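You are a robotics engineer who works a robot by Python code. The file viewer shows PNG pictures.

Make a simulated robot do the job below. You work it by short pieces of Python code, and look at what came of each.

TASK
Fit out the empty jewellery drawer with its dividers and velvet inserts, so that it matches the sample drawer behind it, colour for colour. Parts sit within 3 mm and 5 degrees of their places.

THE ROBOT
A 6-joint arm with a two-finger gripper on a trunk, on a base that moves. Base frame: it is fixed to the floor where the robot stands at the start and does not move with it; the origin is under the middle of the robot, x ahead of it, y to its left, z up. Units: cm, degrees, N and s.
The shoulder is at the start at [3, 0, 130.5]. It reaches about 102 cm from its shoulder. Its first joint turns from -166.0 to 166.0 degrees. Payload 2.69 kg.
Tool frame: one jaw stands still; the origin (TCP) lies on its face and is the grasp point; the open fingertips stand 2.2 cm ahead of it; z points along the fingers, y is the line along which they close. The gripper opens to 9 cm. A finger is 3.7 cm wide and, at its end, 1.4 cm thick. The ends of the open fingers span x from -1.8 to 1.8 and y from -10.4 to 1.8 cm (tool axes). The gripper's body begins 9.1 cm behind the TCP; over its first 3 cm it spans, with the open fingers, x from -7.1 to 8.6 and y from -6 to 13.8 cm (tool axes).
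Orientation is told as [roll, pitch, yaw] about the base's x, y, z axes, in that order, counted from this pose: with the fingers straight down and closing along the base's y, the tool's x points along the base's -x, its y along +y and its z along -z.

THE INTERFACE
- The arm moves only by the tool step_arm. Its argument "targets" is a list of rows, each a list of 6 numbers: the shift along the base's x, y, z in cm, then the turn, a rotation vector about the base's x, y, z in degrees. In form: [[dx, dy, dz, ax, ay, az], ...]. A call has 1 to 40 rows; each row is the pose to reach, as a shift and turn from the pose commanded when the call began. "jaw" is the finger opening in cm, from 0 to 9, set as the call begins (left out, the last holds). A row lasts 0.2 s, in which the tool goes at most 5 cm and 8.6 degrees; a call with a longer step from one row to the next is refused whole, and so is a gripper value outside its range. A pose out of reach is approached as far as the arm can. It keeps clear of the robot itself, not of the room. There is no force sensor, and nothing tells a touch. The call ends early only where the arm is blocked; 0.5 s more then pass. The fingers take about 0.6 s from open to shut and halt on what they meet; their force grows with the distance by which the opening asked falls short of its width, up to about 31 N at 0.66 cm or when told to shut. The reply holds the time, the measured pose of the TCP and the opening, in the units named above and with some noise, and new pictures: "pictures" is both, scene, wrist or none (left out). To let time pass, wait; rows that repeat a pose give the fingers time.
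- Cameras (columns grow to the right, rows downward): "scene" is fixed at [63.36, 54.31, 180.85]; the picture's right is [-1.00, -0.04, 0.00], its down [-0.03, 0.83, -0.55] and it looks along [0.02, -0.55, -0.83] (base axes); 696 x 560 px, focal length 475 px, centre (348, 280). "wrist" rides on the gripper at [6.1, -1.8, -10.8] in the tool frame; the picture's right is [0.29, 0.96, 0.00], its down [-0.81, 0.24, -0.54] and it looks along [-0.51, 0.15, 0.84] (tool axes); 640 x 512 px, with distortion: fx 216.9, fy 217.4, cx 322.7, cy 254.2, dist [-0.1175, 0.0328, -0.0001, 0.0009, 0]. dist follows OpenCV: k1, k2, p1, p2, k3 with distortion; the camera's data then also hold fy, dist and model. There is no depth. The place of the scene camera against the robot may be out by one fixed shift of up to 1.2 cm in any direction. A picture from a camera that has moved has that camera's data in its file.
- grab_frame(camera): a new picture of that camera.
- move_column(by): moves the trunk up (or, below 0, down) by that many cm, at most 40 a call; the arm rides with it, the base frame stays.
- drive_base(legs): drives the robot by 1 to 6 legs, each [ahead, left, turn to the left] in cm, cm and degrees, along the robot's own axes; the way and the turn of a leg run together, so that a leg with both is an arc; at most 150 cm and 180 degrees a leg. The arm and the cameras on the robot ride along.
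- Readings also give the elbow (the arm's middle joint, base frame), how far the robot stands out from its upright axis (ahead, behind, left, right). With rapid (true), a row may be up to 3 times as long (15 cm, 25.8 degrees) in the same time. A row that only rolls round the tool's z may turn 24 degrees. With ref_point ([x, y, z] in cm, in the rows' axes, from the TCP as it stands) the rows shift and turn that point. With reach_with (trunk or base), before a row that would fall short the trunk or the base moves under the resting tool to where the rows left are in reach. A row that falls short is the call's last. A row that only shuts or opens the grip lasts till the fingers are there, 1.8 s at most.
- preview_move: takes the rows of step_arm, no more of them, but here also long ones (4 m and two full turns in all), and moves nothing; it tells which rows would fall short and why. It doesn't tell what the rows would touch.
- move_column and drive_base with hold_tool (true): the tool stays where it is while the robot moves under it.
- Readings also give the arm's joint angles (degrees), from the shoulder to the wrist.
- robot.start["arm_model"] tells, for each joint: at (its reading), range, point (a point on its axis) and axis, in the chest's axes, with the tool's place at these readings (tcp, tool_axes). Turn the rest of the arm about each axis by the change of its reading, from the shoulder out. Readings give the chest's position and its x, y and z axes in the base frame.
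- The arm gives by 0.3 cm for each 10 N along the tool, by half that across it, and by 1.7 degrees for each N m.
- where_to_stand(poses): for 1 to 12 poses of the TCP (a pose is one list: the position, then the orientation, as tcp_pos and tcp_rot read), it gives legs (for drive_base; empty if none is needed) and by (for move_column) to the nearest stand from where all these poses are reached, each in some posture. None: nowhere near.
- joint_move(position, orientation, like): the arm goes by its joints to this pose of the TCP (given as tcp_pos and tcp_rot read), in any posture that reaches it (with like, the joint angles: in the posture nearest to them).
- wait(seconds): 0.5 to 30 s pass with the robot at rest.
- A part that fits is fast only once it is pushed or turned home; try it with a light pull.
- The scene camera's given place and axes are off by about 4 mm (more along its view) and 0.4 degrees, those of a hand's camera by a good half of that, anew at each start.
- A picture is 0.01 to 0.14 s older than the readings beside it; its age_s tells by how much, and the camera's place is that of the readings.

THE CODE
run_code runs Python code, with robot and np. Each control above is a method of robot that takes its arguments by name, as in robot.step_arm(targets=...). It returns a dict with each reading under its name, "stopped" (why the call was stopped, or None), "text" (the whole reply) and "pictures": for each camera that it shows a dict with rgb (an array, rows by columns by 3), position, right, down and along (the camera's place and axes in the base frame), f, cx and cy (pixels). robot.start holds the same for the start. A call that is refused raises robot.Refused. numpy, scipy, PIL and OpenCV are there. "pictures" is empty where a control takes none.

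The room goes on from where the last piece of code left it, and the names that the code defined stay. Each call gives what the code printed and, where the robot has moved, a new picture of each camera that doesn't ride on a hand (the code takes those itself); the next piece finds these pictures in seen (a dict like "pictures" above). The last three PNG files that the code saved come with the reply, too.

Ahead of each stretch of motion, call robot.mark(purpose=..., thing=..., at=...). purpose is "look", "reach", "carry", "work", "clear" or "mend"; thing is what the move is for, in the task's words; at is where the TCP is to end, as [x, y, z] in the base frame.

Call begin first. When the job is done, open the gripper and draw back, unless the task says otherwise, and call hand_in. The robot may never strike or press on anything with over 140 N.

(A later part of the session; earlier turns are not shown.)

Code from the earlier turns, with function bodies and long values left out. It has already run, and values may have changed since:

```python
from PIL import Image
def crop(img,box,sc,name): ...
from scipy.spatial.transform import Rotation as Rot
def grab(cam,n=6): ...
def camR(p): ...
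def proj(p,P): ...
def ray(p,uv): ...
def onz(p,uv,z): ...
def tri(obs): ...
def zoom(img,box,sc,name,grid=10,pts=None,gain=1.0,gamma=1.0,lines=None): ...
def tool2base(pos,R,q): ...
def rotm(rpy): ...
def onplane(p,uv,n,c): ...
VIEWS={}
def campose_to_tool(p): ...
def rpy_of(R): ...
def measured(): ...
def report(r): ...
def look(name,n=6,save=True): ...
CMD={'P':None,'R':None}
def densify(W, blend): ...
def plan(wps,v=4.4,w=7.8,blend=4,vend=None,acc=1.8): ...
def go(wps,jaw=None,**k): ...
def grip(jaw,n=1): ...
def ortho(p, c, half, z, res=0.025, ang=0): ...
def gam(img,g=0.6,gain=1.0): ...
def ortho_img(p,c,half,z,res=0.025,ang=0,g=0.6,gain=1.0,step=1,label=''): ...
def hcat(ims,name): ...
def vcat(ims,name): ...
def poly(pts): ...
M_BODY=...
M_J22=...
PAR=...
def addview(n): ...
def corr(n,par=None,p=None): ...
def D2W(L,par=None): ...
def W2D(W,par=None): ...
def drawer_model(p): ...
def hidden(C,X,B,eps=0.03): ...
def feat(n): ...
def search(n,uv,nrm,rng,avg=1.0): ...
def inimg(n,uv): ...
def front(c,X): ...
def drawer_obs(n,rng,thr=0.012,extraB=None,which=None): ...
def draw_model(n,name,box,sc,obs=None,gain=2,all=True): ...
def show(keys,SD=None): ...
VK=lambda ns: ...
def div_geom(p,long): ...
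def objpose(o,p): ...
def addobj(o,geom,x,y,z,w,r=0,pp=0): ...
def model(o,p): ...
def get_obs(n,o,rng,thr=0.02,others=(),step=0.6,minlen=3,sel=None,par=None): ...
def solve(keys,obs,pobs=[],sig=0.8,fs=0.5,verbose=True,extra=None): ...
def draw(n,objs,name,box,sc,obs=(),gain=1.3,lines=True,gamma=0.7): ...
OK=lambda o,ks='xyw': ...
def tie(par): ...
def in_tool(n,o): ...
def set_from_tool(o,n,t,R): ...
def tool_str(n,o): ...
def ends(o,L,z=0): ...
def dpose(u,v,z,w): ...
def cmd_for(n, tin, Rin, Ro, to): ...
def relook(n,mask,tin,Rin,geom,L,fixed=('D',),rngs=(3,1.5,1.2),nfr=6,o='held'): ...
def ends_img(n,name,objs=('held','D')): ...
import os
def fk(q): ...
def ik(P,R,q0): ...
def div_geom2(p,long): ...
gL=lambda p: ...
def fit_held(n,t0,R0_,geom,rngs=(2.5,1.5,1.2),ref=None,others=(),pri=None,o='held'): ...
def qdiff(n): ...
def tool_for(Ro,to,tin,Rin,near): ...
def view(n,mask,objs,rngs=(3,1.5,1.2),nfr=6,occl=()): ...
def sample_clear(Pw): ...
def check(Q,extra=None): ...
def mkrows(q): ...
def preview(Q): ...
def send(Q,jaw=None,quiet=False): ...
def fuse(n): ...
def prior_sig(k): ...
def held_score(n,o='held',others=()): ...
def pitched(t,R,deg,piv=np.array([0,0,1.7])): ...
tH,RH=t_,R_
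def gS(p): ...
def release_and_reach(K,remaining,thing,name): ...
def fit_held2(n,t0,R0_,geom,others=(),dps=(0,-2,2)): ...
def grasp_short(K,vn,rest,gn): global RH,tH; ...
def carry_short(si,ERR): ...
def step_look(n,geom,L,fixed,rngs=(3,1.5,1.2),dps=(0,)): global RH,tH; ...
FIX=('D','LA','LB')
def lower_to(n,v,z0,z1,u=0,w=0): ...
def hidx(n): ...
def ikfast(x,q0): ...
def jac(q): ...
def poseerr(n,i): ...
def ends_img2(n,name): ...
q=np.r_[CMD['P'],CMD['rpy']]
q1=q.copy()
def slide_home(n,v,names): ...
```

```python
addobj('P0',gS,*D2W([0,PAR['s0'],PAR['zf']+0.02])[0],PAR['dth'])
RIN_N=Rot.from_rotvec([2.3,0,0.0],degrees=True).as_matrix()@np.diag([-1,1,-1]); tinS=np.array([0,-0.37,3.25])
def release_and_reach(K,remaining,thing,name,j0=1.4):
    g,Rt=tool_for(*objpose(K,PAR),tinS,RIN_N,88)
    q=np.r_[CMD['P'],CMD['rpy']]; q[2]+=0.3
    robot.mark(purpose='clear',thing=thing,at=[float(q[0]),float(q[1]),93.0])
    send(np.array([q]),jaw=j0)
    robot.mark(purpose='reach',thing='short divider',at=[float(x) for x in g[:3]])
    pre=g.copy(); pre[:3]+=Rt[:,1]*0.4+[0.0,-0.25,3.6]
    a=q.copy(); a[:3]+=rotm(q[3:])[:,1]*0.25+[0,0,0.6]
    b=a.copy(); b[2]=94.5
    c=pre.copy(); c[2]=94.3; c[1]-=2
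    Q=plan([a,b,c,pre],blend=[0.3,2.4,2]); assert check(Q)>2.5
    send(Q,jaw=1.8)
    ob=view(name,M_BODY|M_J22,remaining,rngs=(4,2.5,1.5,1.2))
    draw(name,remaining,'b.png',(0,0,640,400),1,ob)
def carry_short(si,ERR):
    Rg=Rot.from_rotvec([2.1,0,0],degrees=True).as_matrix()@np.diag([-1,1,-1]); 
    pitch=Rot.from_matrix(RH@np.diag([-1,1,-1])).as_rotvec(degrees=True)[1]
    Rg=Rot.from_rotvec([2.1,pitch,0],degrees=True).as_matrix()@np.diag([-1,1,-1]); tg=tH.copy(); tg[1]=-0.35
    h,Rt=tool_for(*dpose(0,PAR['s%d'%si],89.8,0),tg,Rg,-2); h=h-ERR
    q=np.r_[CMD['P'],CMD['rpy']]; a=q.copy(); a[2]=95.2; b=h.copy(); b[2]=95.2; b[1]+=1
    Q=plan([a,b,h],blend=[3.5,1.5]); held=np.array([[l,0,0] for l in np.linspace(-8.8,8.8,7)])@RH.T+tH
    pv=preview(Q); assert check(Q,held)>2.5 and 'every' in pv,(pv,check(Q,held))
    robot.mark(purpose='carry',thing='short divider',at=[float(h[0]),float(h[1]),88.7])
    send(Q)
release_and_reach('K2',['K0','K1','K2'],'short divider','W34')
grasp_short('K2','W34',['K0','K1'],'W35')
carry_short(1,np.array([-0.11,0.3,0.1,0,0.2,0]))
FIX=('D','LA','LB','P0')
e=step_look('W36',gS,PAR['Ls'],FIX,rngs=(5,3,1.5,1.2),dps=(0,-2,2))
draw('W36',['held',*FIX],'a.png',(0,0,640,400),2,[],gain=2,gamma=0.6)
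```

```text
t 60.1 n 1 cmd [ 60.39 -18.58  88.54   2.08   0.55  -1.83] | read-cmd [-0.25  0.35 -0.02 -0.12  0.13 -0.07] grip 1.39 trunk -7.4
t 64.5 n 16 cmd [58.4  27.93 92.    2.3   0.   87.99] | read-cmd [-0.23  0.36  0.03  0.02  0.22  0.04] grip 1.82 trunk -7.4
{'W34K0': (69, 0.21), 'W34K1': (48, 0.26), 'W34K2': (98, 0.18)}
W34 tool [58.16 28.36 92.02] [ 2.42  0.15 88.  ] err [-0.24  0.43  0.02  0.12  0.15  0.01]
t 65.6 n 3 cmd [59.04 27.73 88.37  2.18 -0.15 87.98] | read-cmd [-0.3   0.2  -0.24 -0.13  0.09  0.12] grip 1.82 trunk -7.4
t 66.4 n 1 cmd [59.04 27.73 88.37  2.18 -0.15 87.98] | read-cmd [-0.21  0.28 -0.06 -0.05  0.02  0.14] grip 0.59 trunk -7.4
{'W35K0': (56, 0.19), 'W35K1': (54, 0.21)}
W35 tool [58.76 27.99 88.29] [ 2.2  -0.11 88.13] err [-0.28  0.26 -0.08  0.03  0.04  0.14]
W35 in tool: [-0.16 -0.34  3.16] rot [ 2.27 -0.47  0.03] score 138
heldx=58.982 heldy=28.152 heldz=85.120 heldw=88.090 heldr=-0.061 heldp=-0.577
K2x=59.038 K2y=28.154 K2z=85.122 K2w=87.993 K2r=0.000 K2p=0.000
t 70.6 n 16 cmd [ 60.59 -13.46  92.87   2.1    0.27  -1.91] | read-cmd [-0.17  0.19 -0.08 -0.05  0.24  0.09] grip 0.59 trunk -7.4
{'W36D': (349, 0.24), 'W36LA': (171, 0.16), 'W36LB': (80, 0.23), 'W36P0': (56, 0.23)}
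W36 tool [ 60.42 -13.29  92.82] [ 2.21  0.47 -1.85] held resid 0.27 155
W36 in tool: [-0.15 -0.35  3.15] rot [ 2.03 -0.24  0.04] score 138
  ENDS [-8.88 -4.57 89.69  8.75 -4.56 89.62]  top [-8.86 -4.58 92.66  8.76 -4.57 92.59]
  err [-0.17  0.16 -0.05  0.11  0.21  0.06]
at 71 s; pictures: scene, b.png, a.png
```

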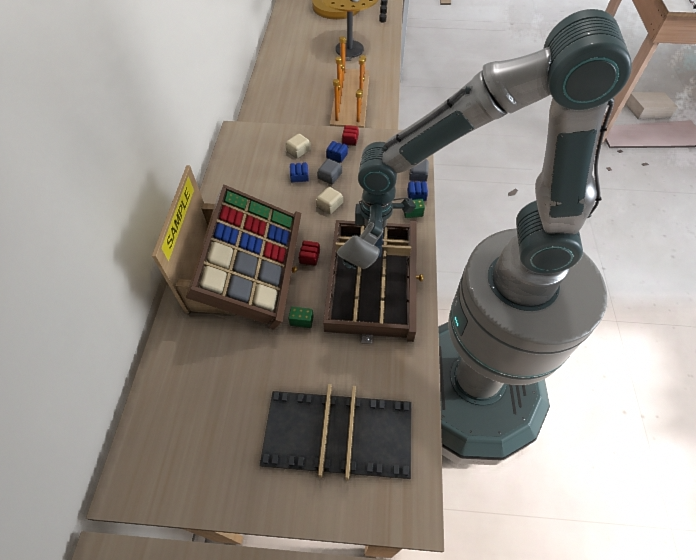

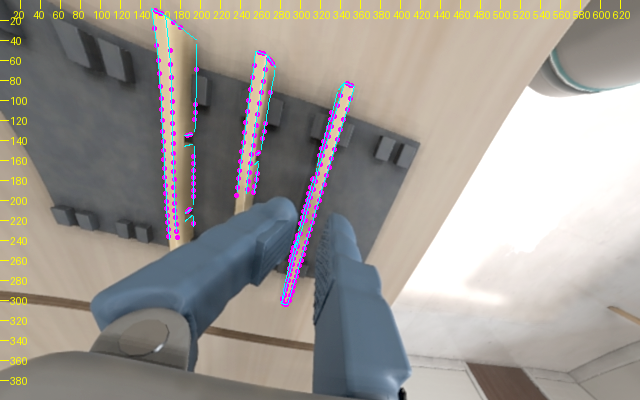

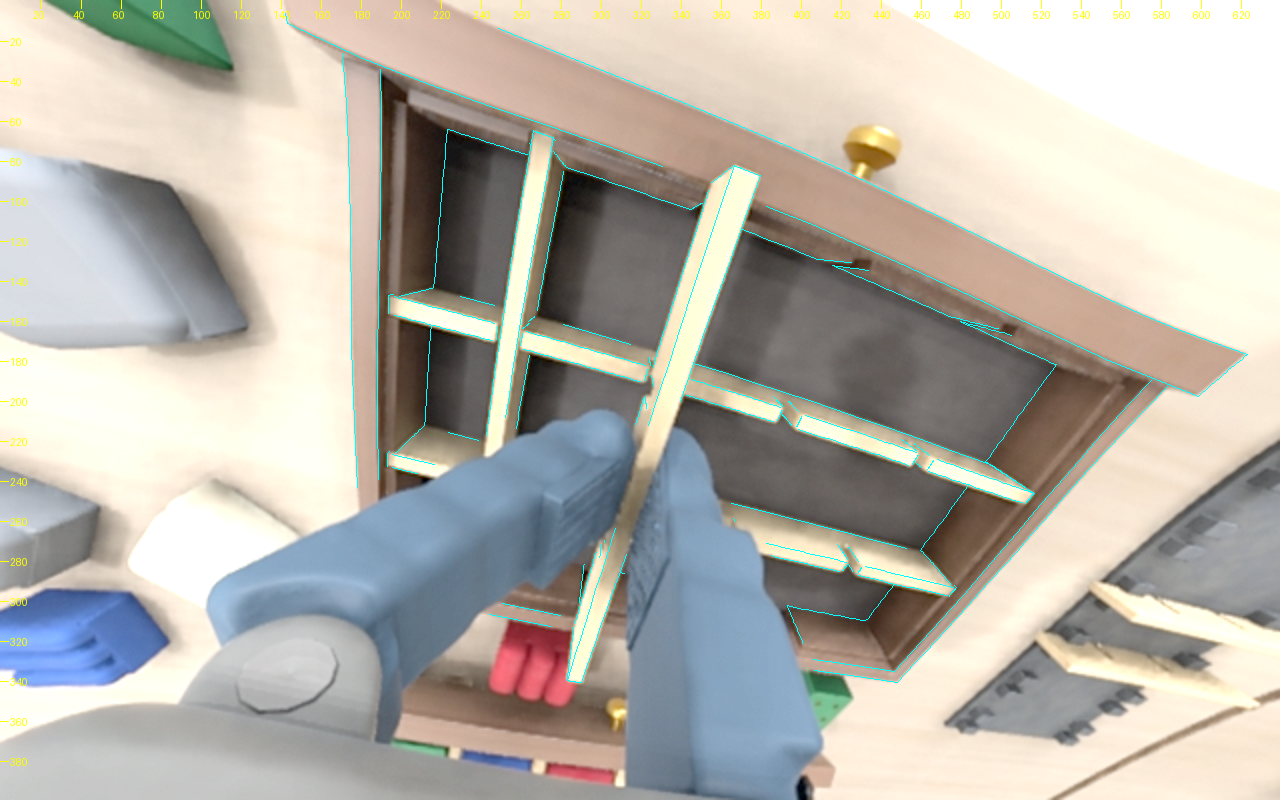

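```python
def trim_down(n,v,zs,u=0,yaw_gain=0.6):
    e=ends('held',PAR['Ls']); m=e.mean(0); dyaw=-np.degrees(np.arctan2(e[1,1]-e[0,1],e[1,0]-e[0,0]))
    d=D2W([u,v,0])[0]-D2W([m[0],m[1],0])[0]
    q=np.r_[CMD['P'],CMD['rpy']]; q[:2]+=d[:2]; q[5]+=dyaw*yaw_gain if abs(dyaw)>0.08 else 0
    return send(np.array([q+[0,0,z-m[2],0,0,0] for z in zs]))
trim_down('W36',PAR['s1'],[89.55,89.1,88.62],u=0.01)
e=step_look('W37',gS,PAR['Ls'],FIX)
```

```text
t 71.7 n 3 cmd [ 60.67 -13.33  91.83   2.1    0.27  -1.91] | read-cmd [-0.32  0.16 -0.06  0.    0.27  0.11] grip 0.59 trunk -7.4
{'W37D': (344, 0.22), 'W37LA': (172, 0.19), 'W37LB': (80, 0.23), 'W37P0': (52, 0.24)}
W37 tool [ 60.47 -13.25  91.77] [ 2.26  0.46 -1.83] held resid 0.1 161
W37 in tool: [-0.15 -0.35  3.14] rot [ 2.   -0.13  0.03] score 144
  ENDS [-8.83 -4.53 88.66  8.79 -4.52 88.56]  top [-8.82 -4.55 91.63  8.81 -4.53 91.53]
  err [-0.2   0.07 -0.07  0.16  0.19  0.08]
at 72 s; pictures: scene
```

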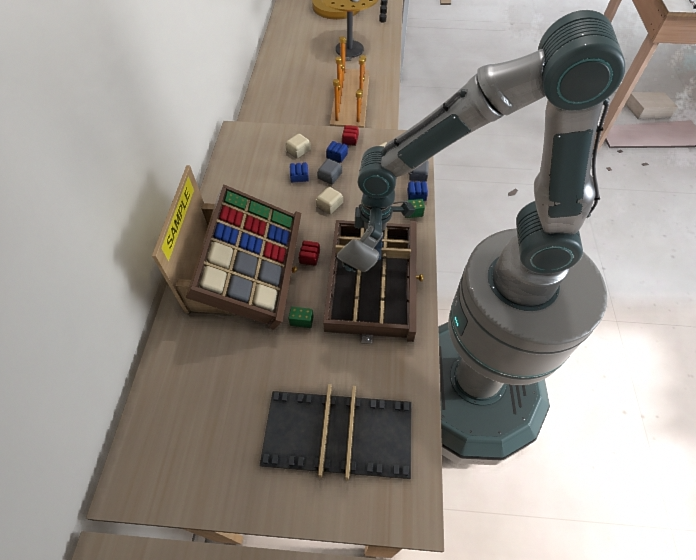

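```python
trim_down('W37',PAR['s1'],[88.58,88.35,88.02])
e=step_look('W38',gS,PAR['Ls'],FIX)
if e[:,2].max()<88.2: e=slide_home('W38',PAR['s1'],['W39','W40'])
```

```text
t 72.7 n 3 cmd [ 60.69 -13.24  91.24   2.1    0.27  -1.91] | read-cmd [-0.2   0.21 -0.04 -0.18  0.24 -0.07] grip 0.59 trunk -7.4
{'W38D': (340, 0.2), 'W38LA': (170, 0.23), 'W38LB': (78, 0.22), 'W38P0': (52, 0.29)}
W38 tool [ 60.46 -13.13  91.28] [ 2.1   0.48 -1.98] held resid 0.12 162
W38 in tool: [-0.15 -0.36  3.13] rot [ 2.13 -0.09  0.09] score 145
  ENDS [-8.85 -4.39 88.19  8.77 -4.44 88.07]  top [-8.83 -4.39 91.16  8.79 -4.44 91.04]
  err [-0.24  0.1   0.03  0.    0.21 -0.07]
t 73.7 n 3 cmd [ 60.71 -13.25  89.56   2.1    0.27  -1.91] | read-cmd [-0.24  0.13  0.01 -0.14  0.14 -0.15] grip 0.59 trunk -7.4
{'W39D': (315, 0.23), 'W39LA': (172, 0.2), 'W39LB': (77, 0.24), 'W39P0': (49, 0.29)}
W39 tool [ 60.52 -13.15  89.55] [ 2.11  0.33 -1.97] held resid 0.1 145
W39 in tool: [-0.15 -0.35  3.13] rot [ 2.03 -0.07  0.1 ] score 133
  ENDS [-8.78 -4.4  86.44  8.84 -4.45 86.36]  top [-8.77 -4.41 89.41  8.86 -4.45 89.33]
  err [-0.19  0.11 -0.01  0.01  0.06 -0.06]
t 74.5 n 3 cmd [ 60.71 -13.25  88.26   2.1    0.27  -1.91] | read-cmd [-0.2   0.08  0.4  -0.13 -0.06  0.01] grip 0.59 trunk -7.4
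{'W40D': (291, 0.22), 'W40LA': (178, 0.25), 'W40LB': (87, 0.34), 'W40P0': (54, 0.22)}
W40 tool [ 60.51 -13.14  88.53] [ 2.1   0.12 -1.93] held resid 0.13 139
W40 in tool: [-0.16 -0.35  3.1 ] rot [ 2.08 -0.2   0.07] score 128
  ENDS [-8.77 -4.42 85.41  8.86 -4.44 85.43]  top [-8.77 -4.42 88.37  8.85 -4.44 88.4 ]
  err [-0.2   0.11  0.27 -0.   -0.15 -0.02]
at 75 s; pictures: scene, a.png
```

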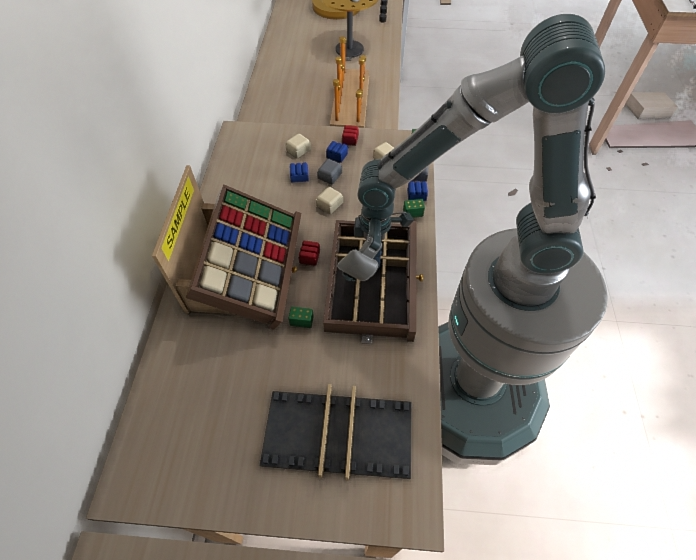

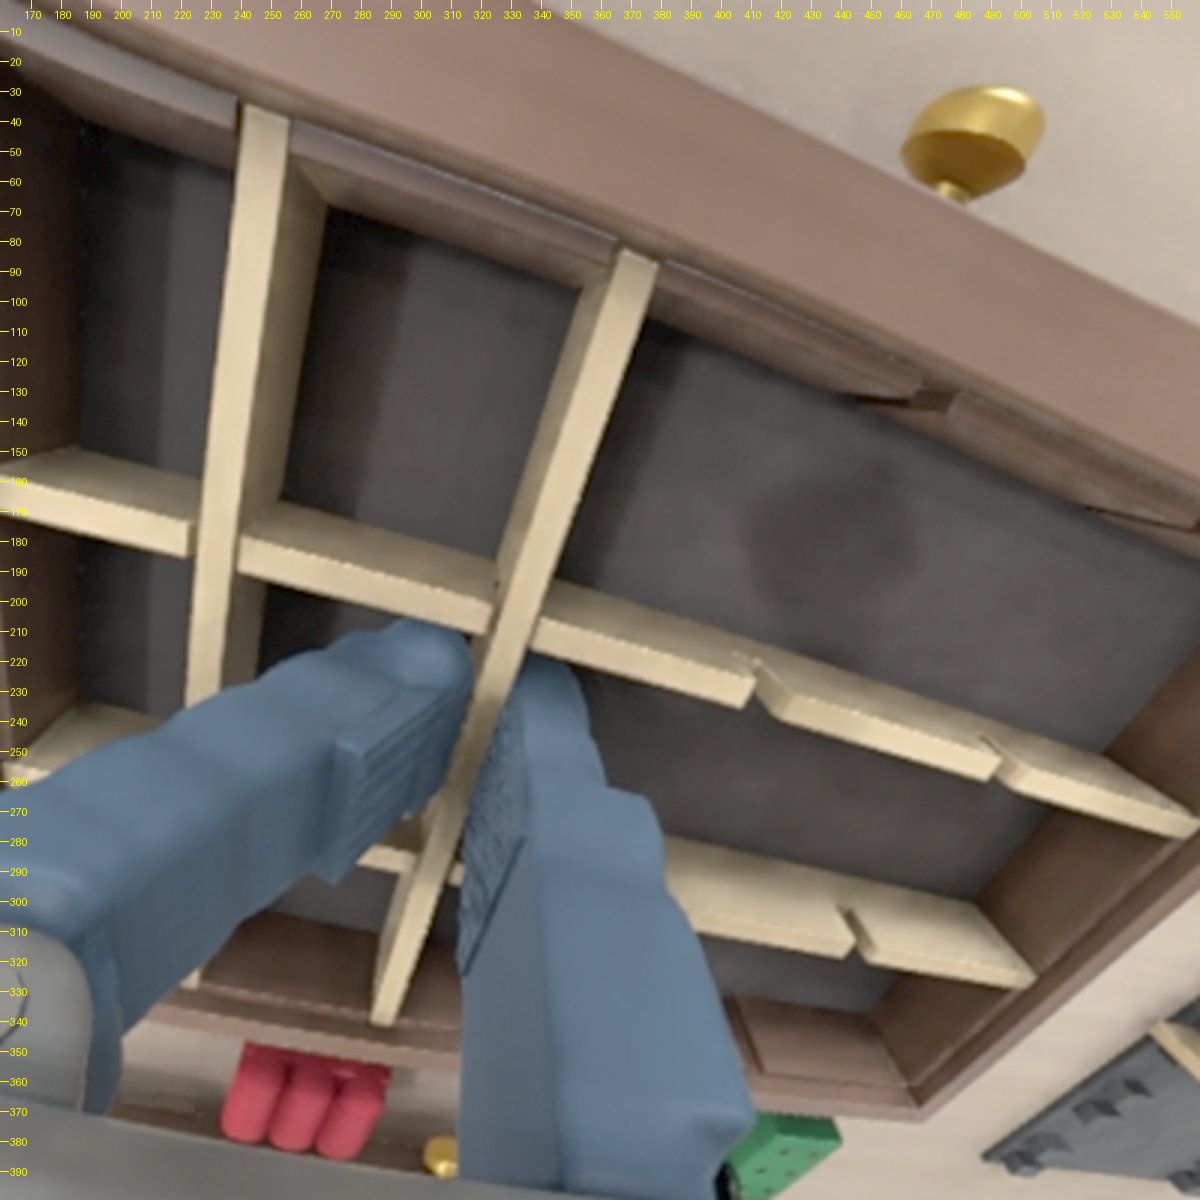

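```python
addobj('P1',gS,*D2W([0,PAR['s1'],PAR['zf']+0.02])[0],PAR['dth'])
release_and_reach('K1',['K0','K1'],'short divider','W41',j0=1.8)
grasp_short('K1','W41',['K0'],'W42')
carry_short(2,np.array([-0.19,0.12,-0.03,0.1,0.2,0.05]))
FIX=('D','LA','LB','P0','P1')
e=step_look('W43',gS,PAR['Ls'],FIX,rngs=(5,3,1.5,1.2),dps=(0,-2,2))
draw('W43',['held',*FIX],'a.png',(0,0,640,400),2,[],gain=2,gamma=0.6)
```

```text
t 75.3 n 1 cmd [ 60.71 -13.25  88.56   2.1    0.27  -1.91] | read-cmd [-0.18  0.21 -0.05 -0.17  0.   -0.05] grip 1.8 trunk -7.4
t 79.6 n 16 cmd [63.39 27.76 92.    2.3   0.   88.  ] | read-cmd [-0.23  0.1  -0.05 -0.15  0.04  0.01] grip 1.8 trunk -7.4
{'W41K0': (47, 0.21), 'W41K1': (94, 0.19)}
W41 tool [63.12 27.89 91.87] [ 2.28 -0.01 87.99] err [-0.27  0.13 -0.12 -0.02 -0.01 -0.01]
t 80.6 n 3 cmd [64.06 27.86 88.5   2.32  0.01 88.02] | read-cmd [-0.26  0.23  0.04 -0.01  0.09  0.04] grip 1.8 trunk -7.4
t 81.4 n 1 cmd [64.06 27.86 88.5   2.32  0.01 88.02] | read-cmd [-0.27  0.17 -0.02 -0.06  0.12  0.02] grip 0.61 trunk -7.4
{'W42K0': (52, 0.17)}
W42 tool [63.77 28.08 88.42] [ 2.36  0.09 88.04] err [-0.29  0.22 -0.08  0.04  0.07  0.02]
W42 in tool: [ 0.08 -0.37  3.28] rot [ 2.79 -0.96  0.08] score 133
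heldx=63.999 heldy=27.987 heldz=85.129 heldw=87.947 heldr=-0.434 heldp=-0.870
K1x=64.030 K1y=27.983 K1z=85.117 K1w=88.002 K1r=0.000 K1p=0.000
t 85.2 n 15 cmd [61.12 -8.02 93.12  2.    0.76 -1.95] | read-cmd [-0.16  0.14  0.01 -0.17  0.06 -0.2 ] grip 0.61 trunk -7.4
{'W43D': (289, 0.21), 'W43LA': (168, 0.28), 'W43LB': (85, 0.34), 'W43P0': (66, 0.19), 'W43P1': (58, 0.19)}
W43 tool [60.99 -7.89 93.18] [ 2.    0.74 -2.05] held resid 0.3 156
W43 in tool: [ 0.11 -0.37  3.33] rot [ 2.48 -0.5   0.05] score 140
  ENDS [-8.77  0.86 89.88  8.85  0.8  89.8 ]  top [-8.76  0.88 92.84  8.86  0.83 92.77]
  err [-0.13  0.13  0.06  0.   -0.02 -0.11]
at 85 s; pictures: scene, b.png, a.png
```

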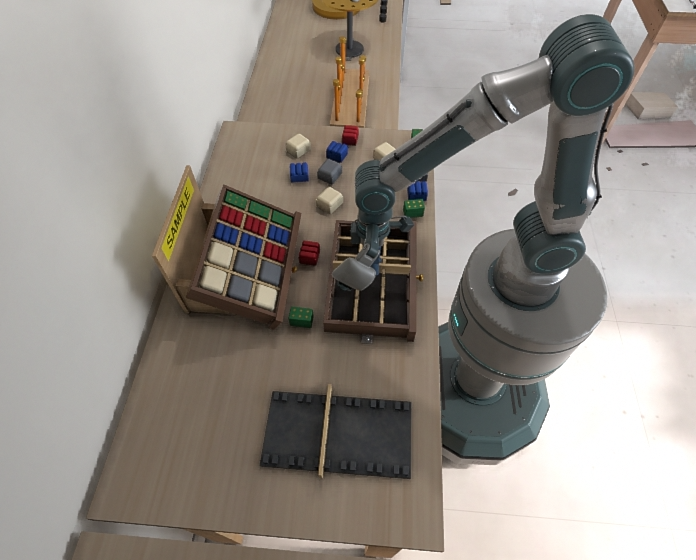

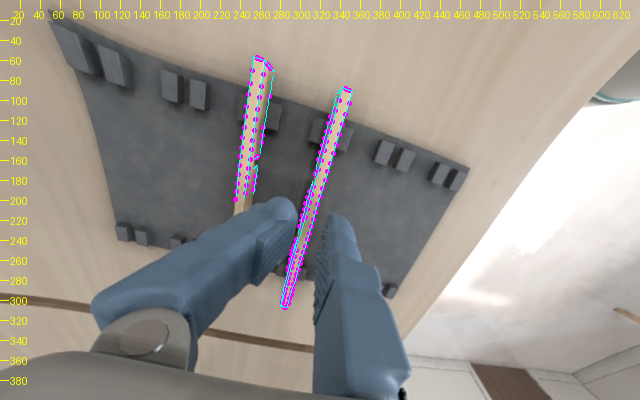

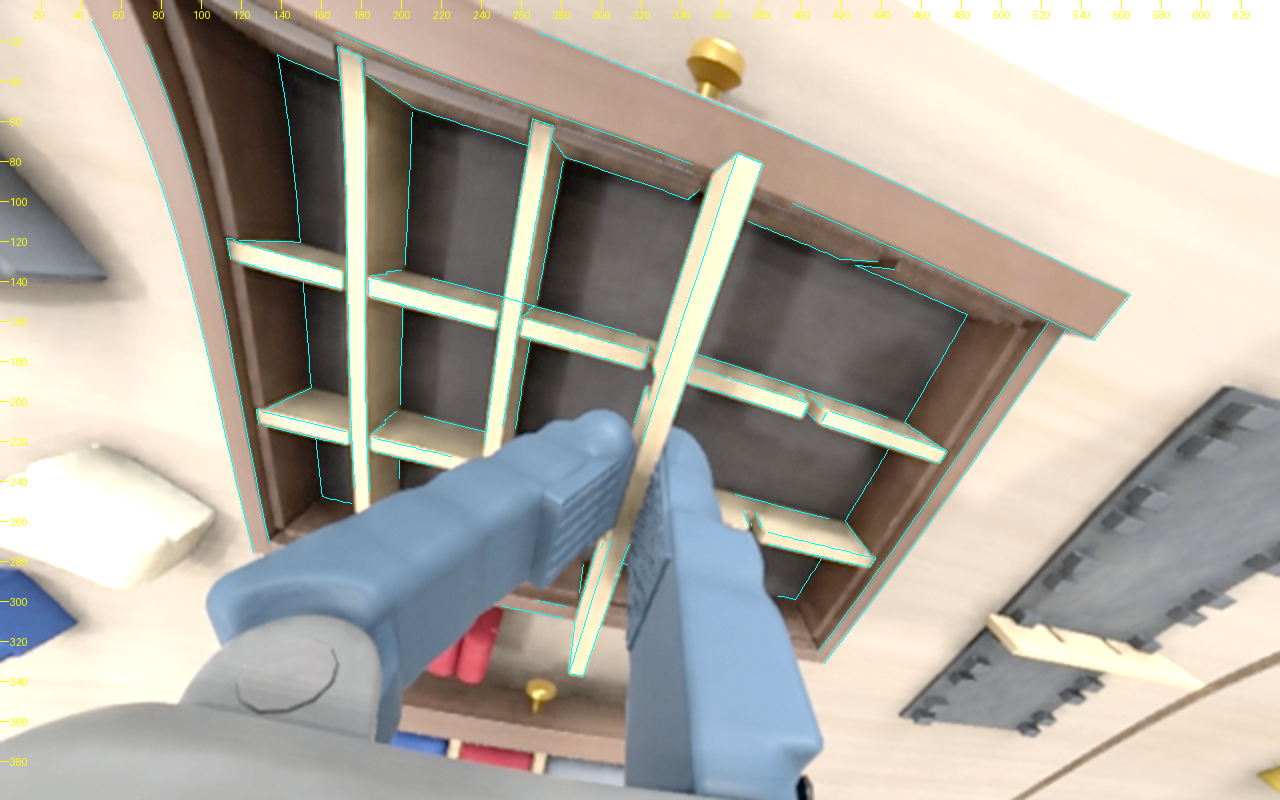

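```python
def insert_short(vn,v,names):
    trim_down(vn,v,[89.55,89.1,88.6])
    e=step_look(names[0],gS,PAR['Ls'],FIX)
    if e[:,2].max()>88.85 or np.abs(e[:,1]-v).max()>0.16: return e
    trim_down(names[0],v,[88.35,88.02] if np.abs(e[:,1]-v).max()<0.06 else [88.55,88.35,88.02])
    e=step_look(names[1],gS,PAR['Ls'],FIX)
    if e[:,2].max()<88.2: e=slide_home(names[1],v,names[2:])
    return e
e=insert_short('W43',PAR['s2'],['W44','W45','W46','W47'])
```

```text
t 86.2 n 3 cmd [61.08 -8.01 91.88  2.    0.76 -1.83] | read-cmd [-0.13  0.14 -0.04 -0.17  0.11 -0.18] grip 0.61 trunk -7.4
{'W44D': (290, 0.2), 'W44LA': (167, 0.28), 'W44LB': (85, 0.36), 'W44P0': (58, 0.17), 'W44P1': (55, 0.2)}
W44 tool [60.98 -7.86 91.86] [ 2.01  0.82 -2.04] held resid 0.11 163
W44 in tool: [ 0.11 -0.37  3.31] rot [ 2.42 -0.29  0.03] score 141
  ENDS [-8.78  0.88 88.62  8.84  0.83 88.45]  top [-8.75  0.9  91.58  8.87  0.85 91.42]
  err [-0.1   0.15 -0.02  0.01  0.06 -0.21]
t 87.0 n 2 cmd [61.05 -8.02 91.37  2.    0.76 -1.74] | read-cmd [-0.15  0.1  -0.11 -0.18  0.09 -0.33] grip 0.61 trunk -7.4
{'W45D': (281, 0.2), 'W45LA': (166, 0.32), 'W45LB': (84, 0.33), 'W45P0': (57, 0.2), 'W45P1': (53, 0.27)}
W45 tool [60.95 -7.93 91.32] [ 1.99  0.76 -2.06] held resid 0.11 165
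W45 in tool: [ 0.11 -0.37  3.31] rot [ 2.36 -0.18  0.03] score 144
  ENDS [-8.81  0.81 88.1   8.82  0.76 87.92]  top [-8.78  0.83 91.07  8.85  0.78 90.89]
  err [-0.1   0.09 -0.04 -0.01 -0.   -0.32]
t 87.9 n 3 cmd [61.01 -7.99 89.81  2.    0.76 -1.74] | read-cmd [-0.18  0.22  0.11 -0.23  0.06 -0.22] grip 0.61 trunk -7.4
{'W46D': (284, 0.27), 'W46LA': (168, 0.26), 'W46LB': (86, 0.47), 'W46P0': (46, 0.13), 'W46P1': (50, 0.23)}
W46 tool [60.9  -7.89 89.85] [ 1.94  0.85 -2.04] held resid 0.09 145
W46 in tool: [ 0.11 -0.36  3.3 ] rot [ 2.31 -0.12 -0.01] score 134
  ENDS [-8.86  0.84 86.66  8.76  0.8  86.43]  top [-8.82  0.86 89.63  8.8   0.82 89.4 ]
  err [-0.11  0.09  0.04 -0.06  0.09 -0.31]
t 88.7 n 3 cmd [61.01 -7.99 88.37  2.    0.76 -1.74] | read-cmd [-0.17  0.12  0.28 -0.2  -0.09 -0.33] grip 0.61 trunk -7.4
{'W47D': (261, 0.25), 'W47LA': (173, 0.14), 'W47LB': (92, 0.55), 'W47P0': (47, 0.11), 'W47P1': (53, 0.25)}
W47 tool [60.87 -7.89 88.72] [ 1.94  0.66 -2.06] held resid 0.18 129
W47 in tool: [ 0.08 -0.36  3.29] rot [ 2.23 -0.68 -0.02] score 129
  ENDS [-8.85  0.85 85.41  8.77  0.81 85.42]  top [-8.85  0.87 88.38  8.77  0.83 88.39]
  err [-0.14  0.1   0.35 -0.06 -0.1  -0.33]
at 89 s; pictures: scene, a.png
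```

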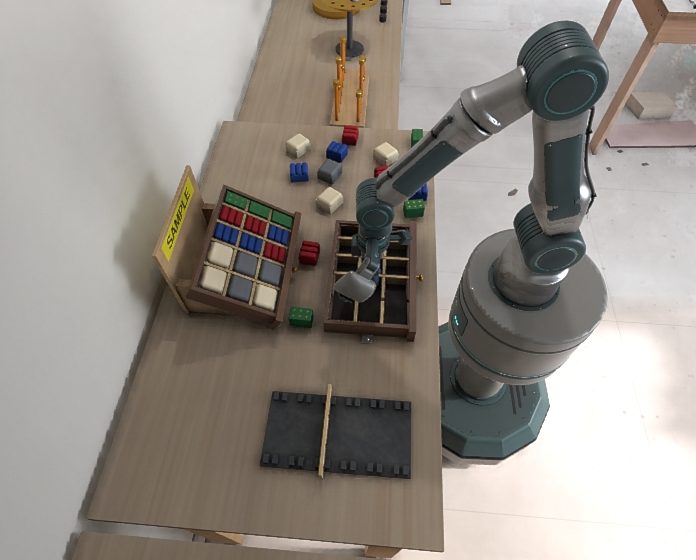

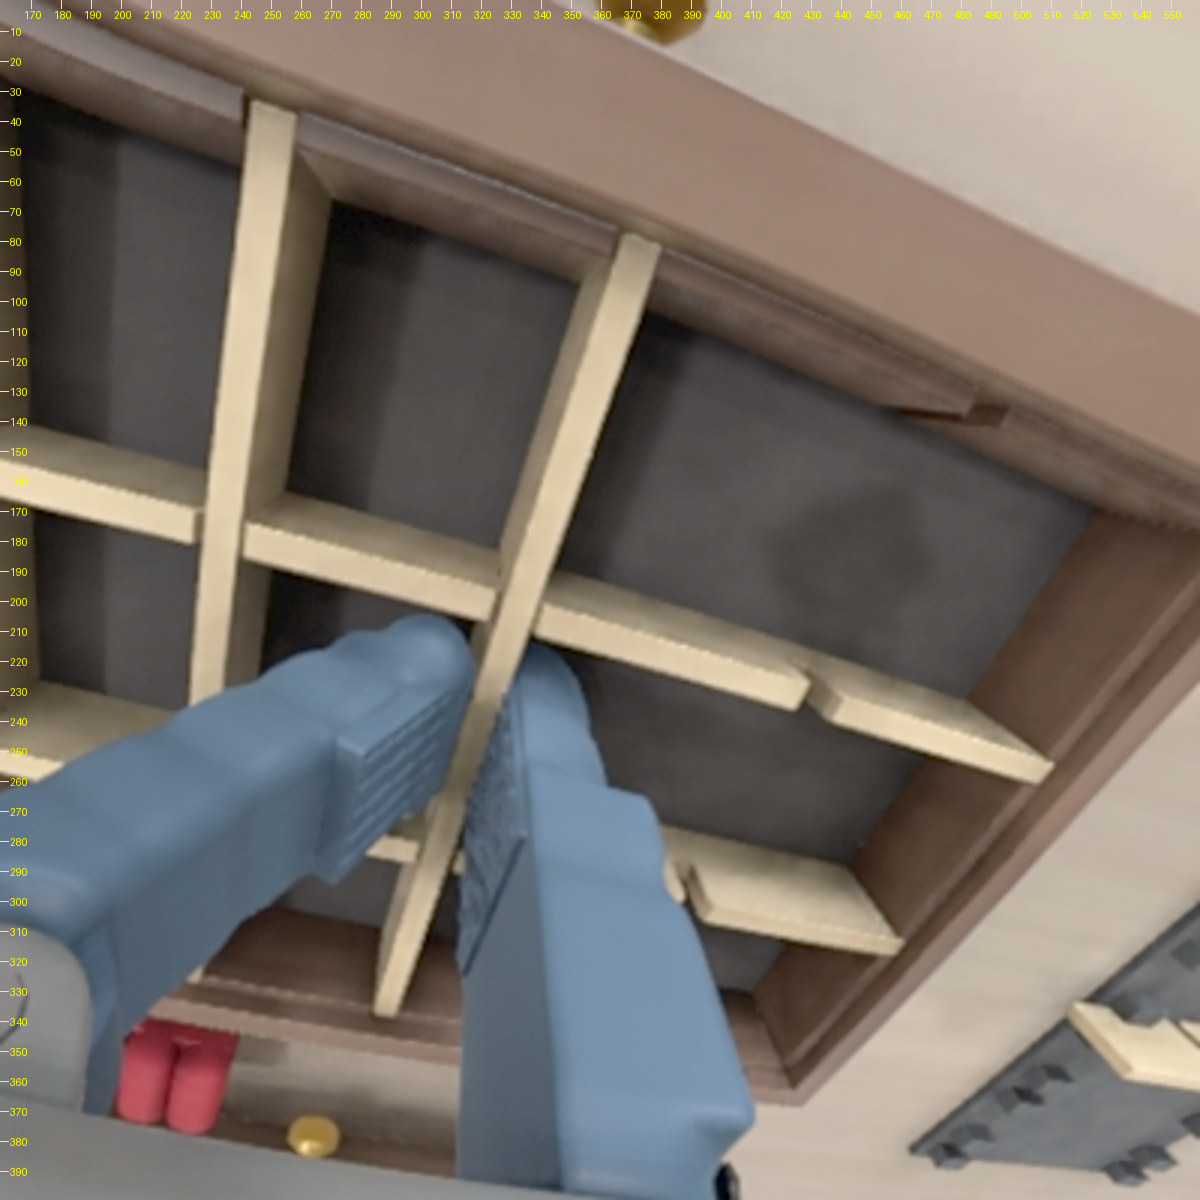

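```python
addobj('P2',gS,*D2W([0,PAR['s2'],PAR['zf']+0.02])[0],PAR['dth'])
release_and_reach('K0',['K0'],'short divider','W48',j0=1.8)
grasp_short('K0','W48',[],'W49')
carry_short(3,np.array([-0.13,0.1,0.03,0.0,0.05,-0.1]))
FIX=('D','LA','LB','P0','P1','P2')
e=step_look('W50',gS,PAR['Ls'],FIX,rngs=(5,3,1.5,1.2),dps=(0,-2,2))
draw('W50',['held',*FIX],'a.png',(0,0,640,400),2,[],gain=2,gamma=0.6)
```

```text
t 89.4 n 1 cmd [61.01 -7.99 88.67  2.    0.76 -1.74] | read-cmd [-0.25  0.09 -0.02 -0.26  0.    0.25] grip 1.78 trunk -7.4
t 93.8 n 16 cmd [68.39 27.58 91.99  2.3   0.   88.02] | read-cmd [-0.16 -0.05  0.05 -0.06 -0.07  0.04] grip 1.78 trunk -7.4
{'W48K0': (96, 0.16)}
W48 tool [68.22 27.6  92.01] [ 2.33 -0.14 88.01] err [-0.17  0.02  0.02  0.03 -0.14 -0.  ]
t 94.8 n 3 cmd [68.96 27.8  88.36  2.27  0.14 88.02] | read-cmd [-0.25  0.21  0.1   0.02 -0.23 -0.06] grip 1.78 trunk -7.4
t 95.9 n 1 cmd [68.96 27.8  88.36  2.27  0.14 88.02] | read-cmd [-0.25  0.2   0.04  0.09 -0.15 -0.06] grip 0.61 trunk -7.4
W49 in tool: [ 0.13 -0.38  3.29] rot [ 2.99 -0.83  0.07] score 129
heldx=68.950 heldy=27.868 heldz=85.138 heldw=87.875 heldr=-0.564 heldp=-0.946
K0x=69.030 K0y=27.811 K0z=85.117 K0w=88.017 K0r=0.000 K0p=0.000
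t 99.3 n 15 cmd [61.31 -1.53 93.06  2.1   0.78 -1.8 ] | read-cmd [-0.14  0.27 -0.06 -0.38  0.16 -0.11] grip 0.61 trunk -7.4
{'W50D': (216, 0.2), 'W50LA': (149, 0.16), 'W50LB': (82, 0.41), 'W50P0': (62, 0.12), 'W50P1': (69, 0.13), 'W50P2': (59, 0.12)}
W50 tool [61.18 -1.26 93.04] [ 1.96  1.   -1.97] held resid 0.34 158
W50 in tool: [ 0.15 -0.37  3.3 ] rot [ 2.45 -0.33  0.03] score 140
  ENDS [-8.86  7.46 89.83  8.76  7.43 89.63]  top [-8.83  7.49 92.8   8.8   7.46 92.6 ]
  err [-0.14  0.27 -0.03 -0.14  0.22 -0.17]
at 99 s; pictures: scene, b.png, a.png
```

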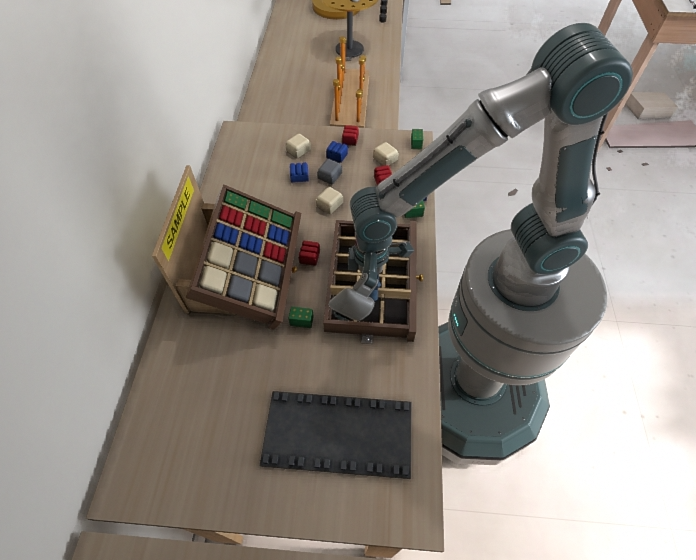

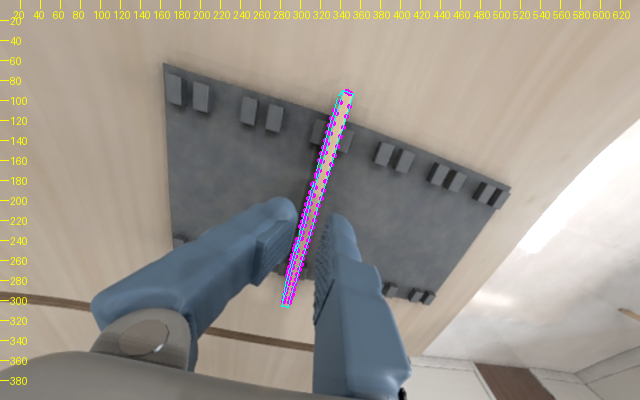

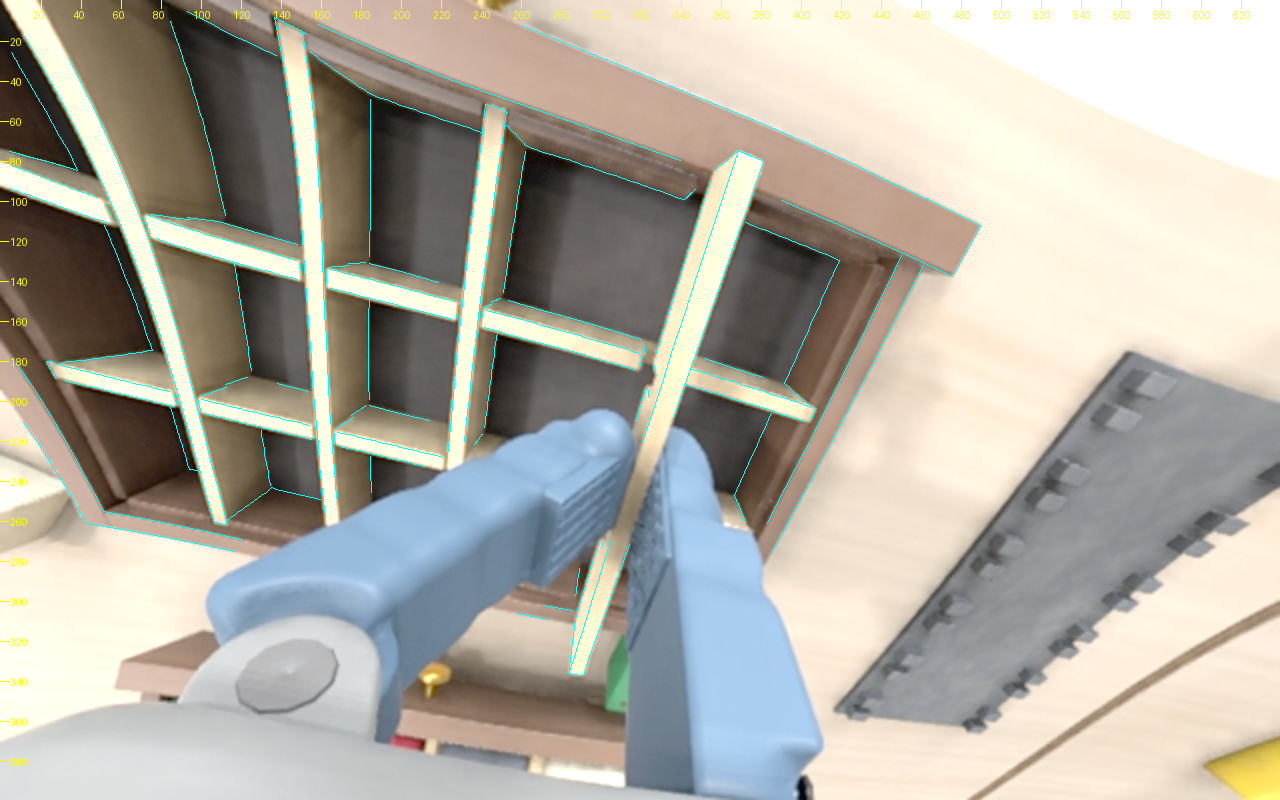

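```python
e=insert_short('W50',PAR['s3'],['W51','W52','W53','W54'])
```

```text
t 100.3 n 3 cmd [61.36 -1.66 91.93  2.1   0.78 -1.75] | read-cmd [-0.24  0.29 -0.06 -0.28  0.14 -0.15] grip 0.61 trunk -7.4
{'W51D': (210, 0.18), 'W51LA': (143, 0.22), 'W51LB': (73, 0.45), 'W51P0': (60, 0.11), 'W51P1': (57, 0.13), 'W51P2': (56, 0.08)}
W51 tool [61.17 -1.45 91.91] [ 1.95  0.96 -1.87] held resid 0.1 162
W51 in tool: [ 0.15 -0.37  3.31] rot [ 2.45 -0.42  0.06] score 146
  ENDS [-8.86  7.26 88.68  8.76  7.26 88.51]  top [-8.83  7.29 91.65  8.79  7.29 91.48]
  err [-0.19  0.21 -0.02 -0.15  0.18 -0.12]
t 101.2 n 2 cmd [61.41 -1.61 91.36  2.1   0.78 -1.75] | read-cmd [-0.23  0.18 -0.04 -0.19  0.17 -0.2 ] grip 0.61 trunk -7.4
{'W52D': (197, 0.19), 'W52LA': (142, 0.19), 'W52LB': (70, 0.48), 'W52P0': (54, 0.11), 'W52P1': (55, 0.11), 'W52P2': (55, 0.13)}
W52 tool [61.25 -1.46 91.36] [ 2.01  1.   -1.96] held resid 0.13 161
W52 in tool: [ 0.15 -0.36  3.3 ] rot [ 2.3  -0.33  0.11] score 143
  ENDS [-8.78  7.29 88.15  8.84  7.24 87.94]  top [-8.75  7.3  91.12  8.88  7.26 90.91]
  err [-0.16  0.15 -0.   -0.09  0.22 -0.21]
t 102.1 n 3 cmd [61.34 -1.58 89.77  2.1   0.78 -1.75] | read-cmd [-0.16  0.13 -0.08 -0.24  0.03 -0.2 ] grip 0.61 trunk -7.4
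{'W53D': (176, 0.18), 'W53LA': (129, 0.27), 'W53LB': (77, 0.5), 'W53P0': (42, 0.12), 'W53P1': (52, 0.12), 'W53P2': (52, 0.16)}
W53 tool [61.24 -1.47 89.77] [ 1.99  0.84 -1.96] held resid 0.14 153
W53 in tool: [ 0.16 -0.35  3.31] rot [ 2.21 -0.38  0.1 ] score 137
  ENDS [-8.79  7.29 86.53  8.83  7.25 86.38]  top [-8.77  7.3  89.49  8.85  7.26 89.35]
  err [-0.11  0.11  0.01 -0.11  0.06 -0.21]
t 103.1 n 3 cmd [61.34 -1.58 88.42  2.1   0.78 -1.75] | read-cmd [-0.14  0.23  0.27 -0.3  -0.28 -0.18] grip 0.61 trunk -7.4
{'W54D': (156, 0.13), 'W54LA': (129, 0.26), 'W54LB': (75, 0.63), 'W54P0': (36, 0.16), 'W54P1': (43, 0.09), 'W54P2': (49, 0.16)}
W54 tool [61.19 -1.45 88.7 ] [ 1.94  0.45 -1.9 ] held resid 0.18 137
W54 in tool: [ 0.13 -0.35  3.28] rot [ 2.12 -0.57  0.03] score 129
  ENDS [-8.79  7.28 85.39  8.84  7.27 85.43]  top [-8.79  7.29 88.36  8.83  7.28 88.4 ]
  err [-0.15  0.12  0.29 -0.16 -0.33 -0.16]
at 103 s; pictures: scene, a.png
```

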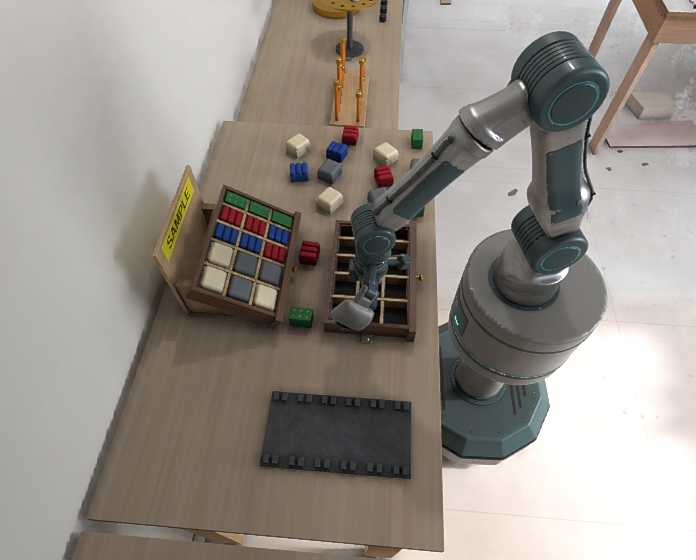

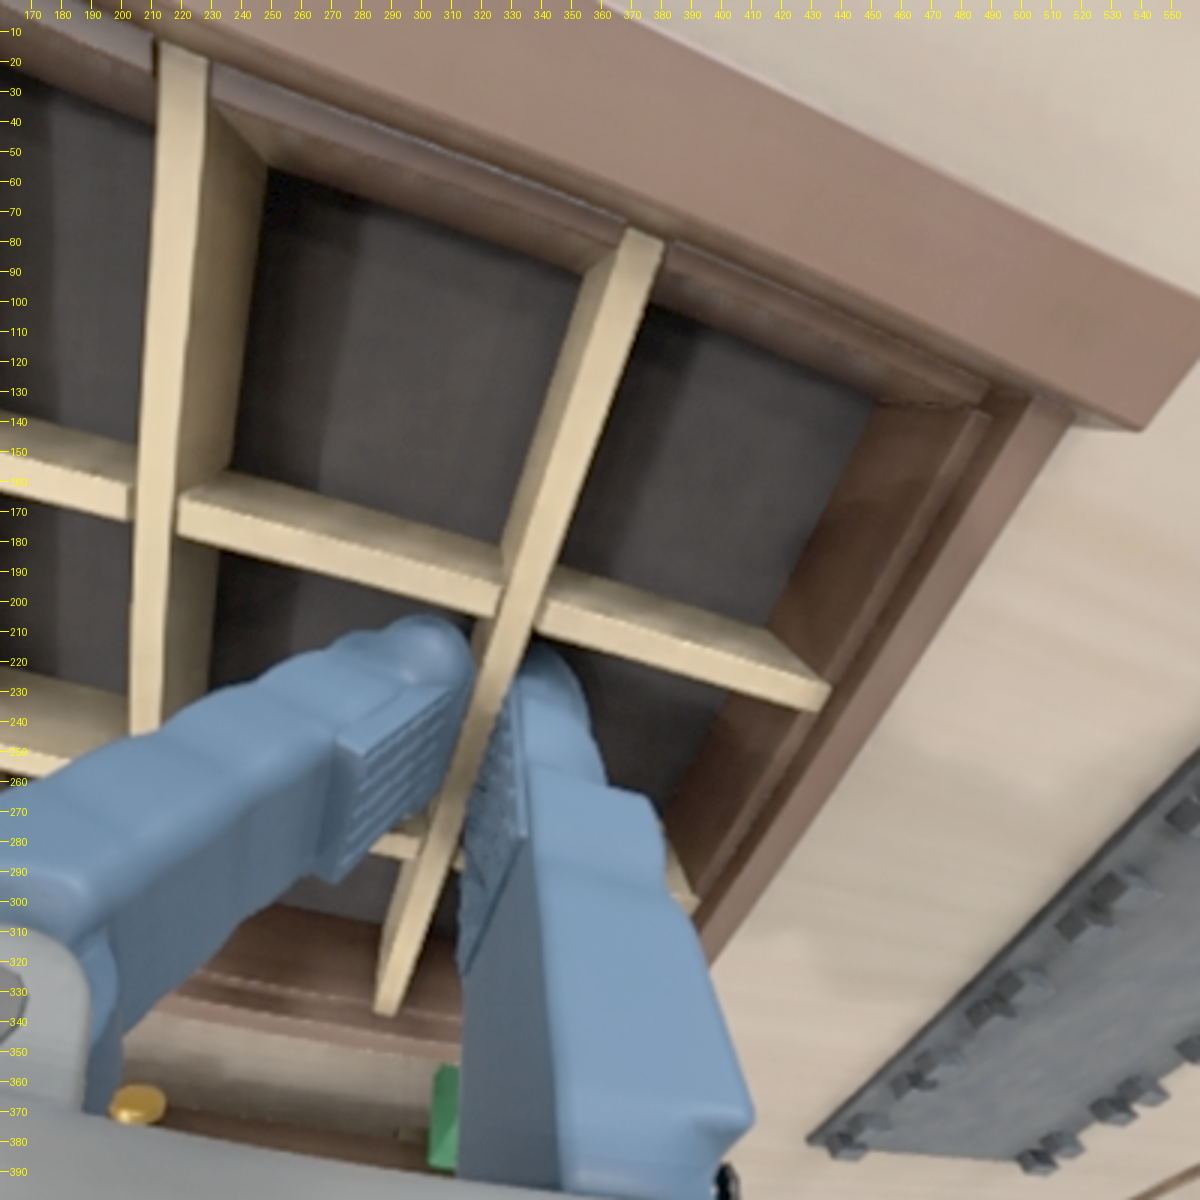

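```python
addobj('P3',gS,*D2W([0,PAR['s3'],PAR['zf']+0.02])[0],PAR['dth'])
for n in ['W7','W9','W10','W11']:
    pass
zoom(VIEWS['W2']['rgb'],(0,80,280,340),5,'a.png',gamma=0.7,gain=1.2)
zoom(VIEWS['W28']['rgb'],(0,0,260,360),4,'b.png',gamma=0.7,gain=1.0)
def z2(n,box,sc,**k):
    zoom(VIEWS[n]['rgb'],box,sc,'_t.png',**k); im=Image.open('_t.png').copy(); os.remove('_t.png'); return im
vcat([hcat([z2('W22',(0,20,150,180),4,gamma=0.7),z2('W12',(370,270,440,345),8,gamma=0.6,gain=1.3)],None),hcat([z2('W12',(440,110,570,200),5,gamma=0.7),z2('W36',(230,295,310,365),7,gamma=0.7)],None)],'c.png')
```

```text
at 103 s; pictures: a.png, b.png, c.png
```

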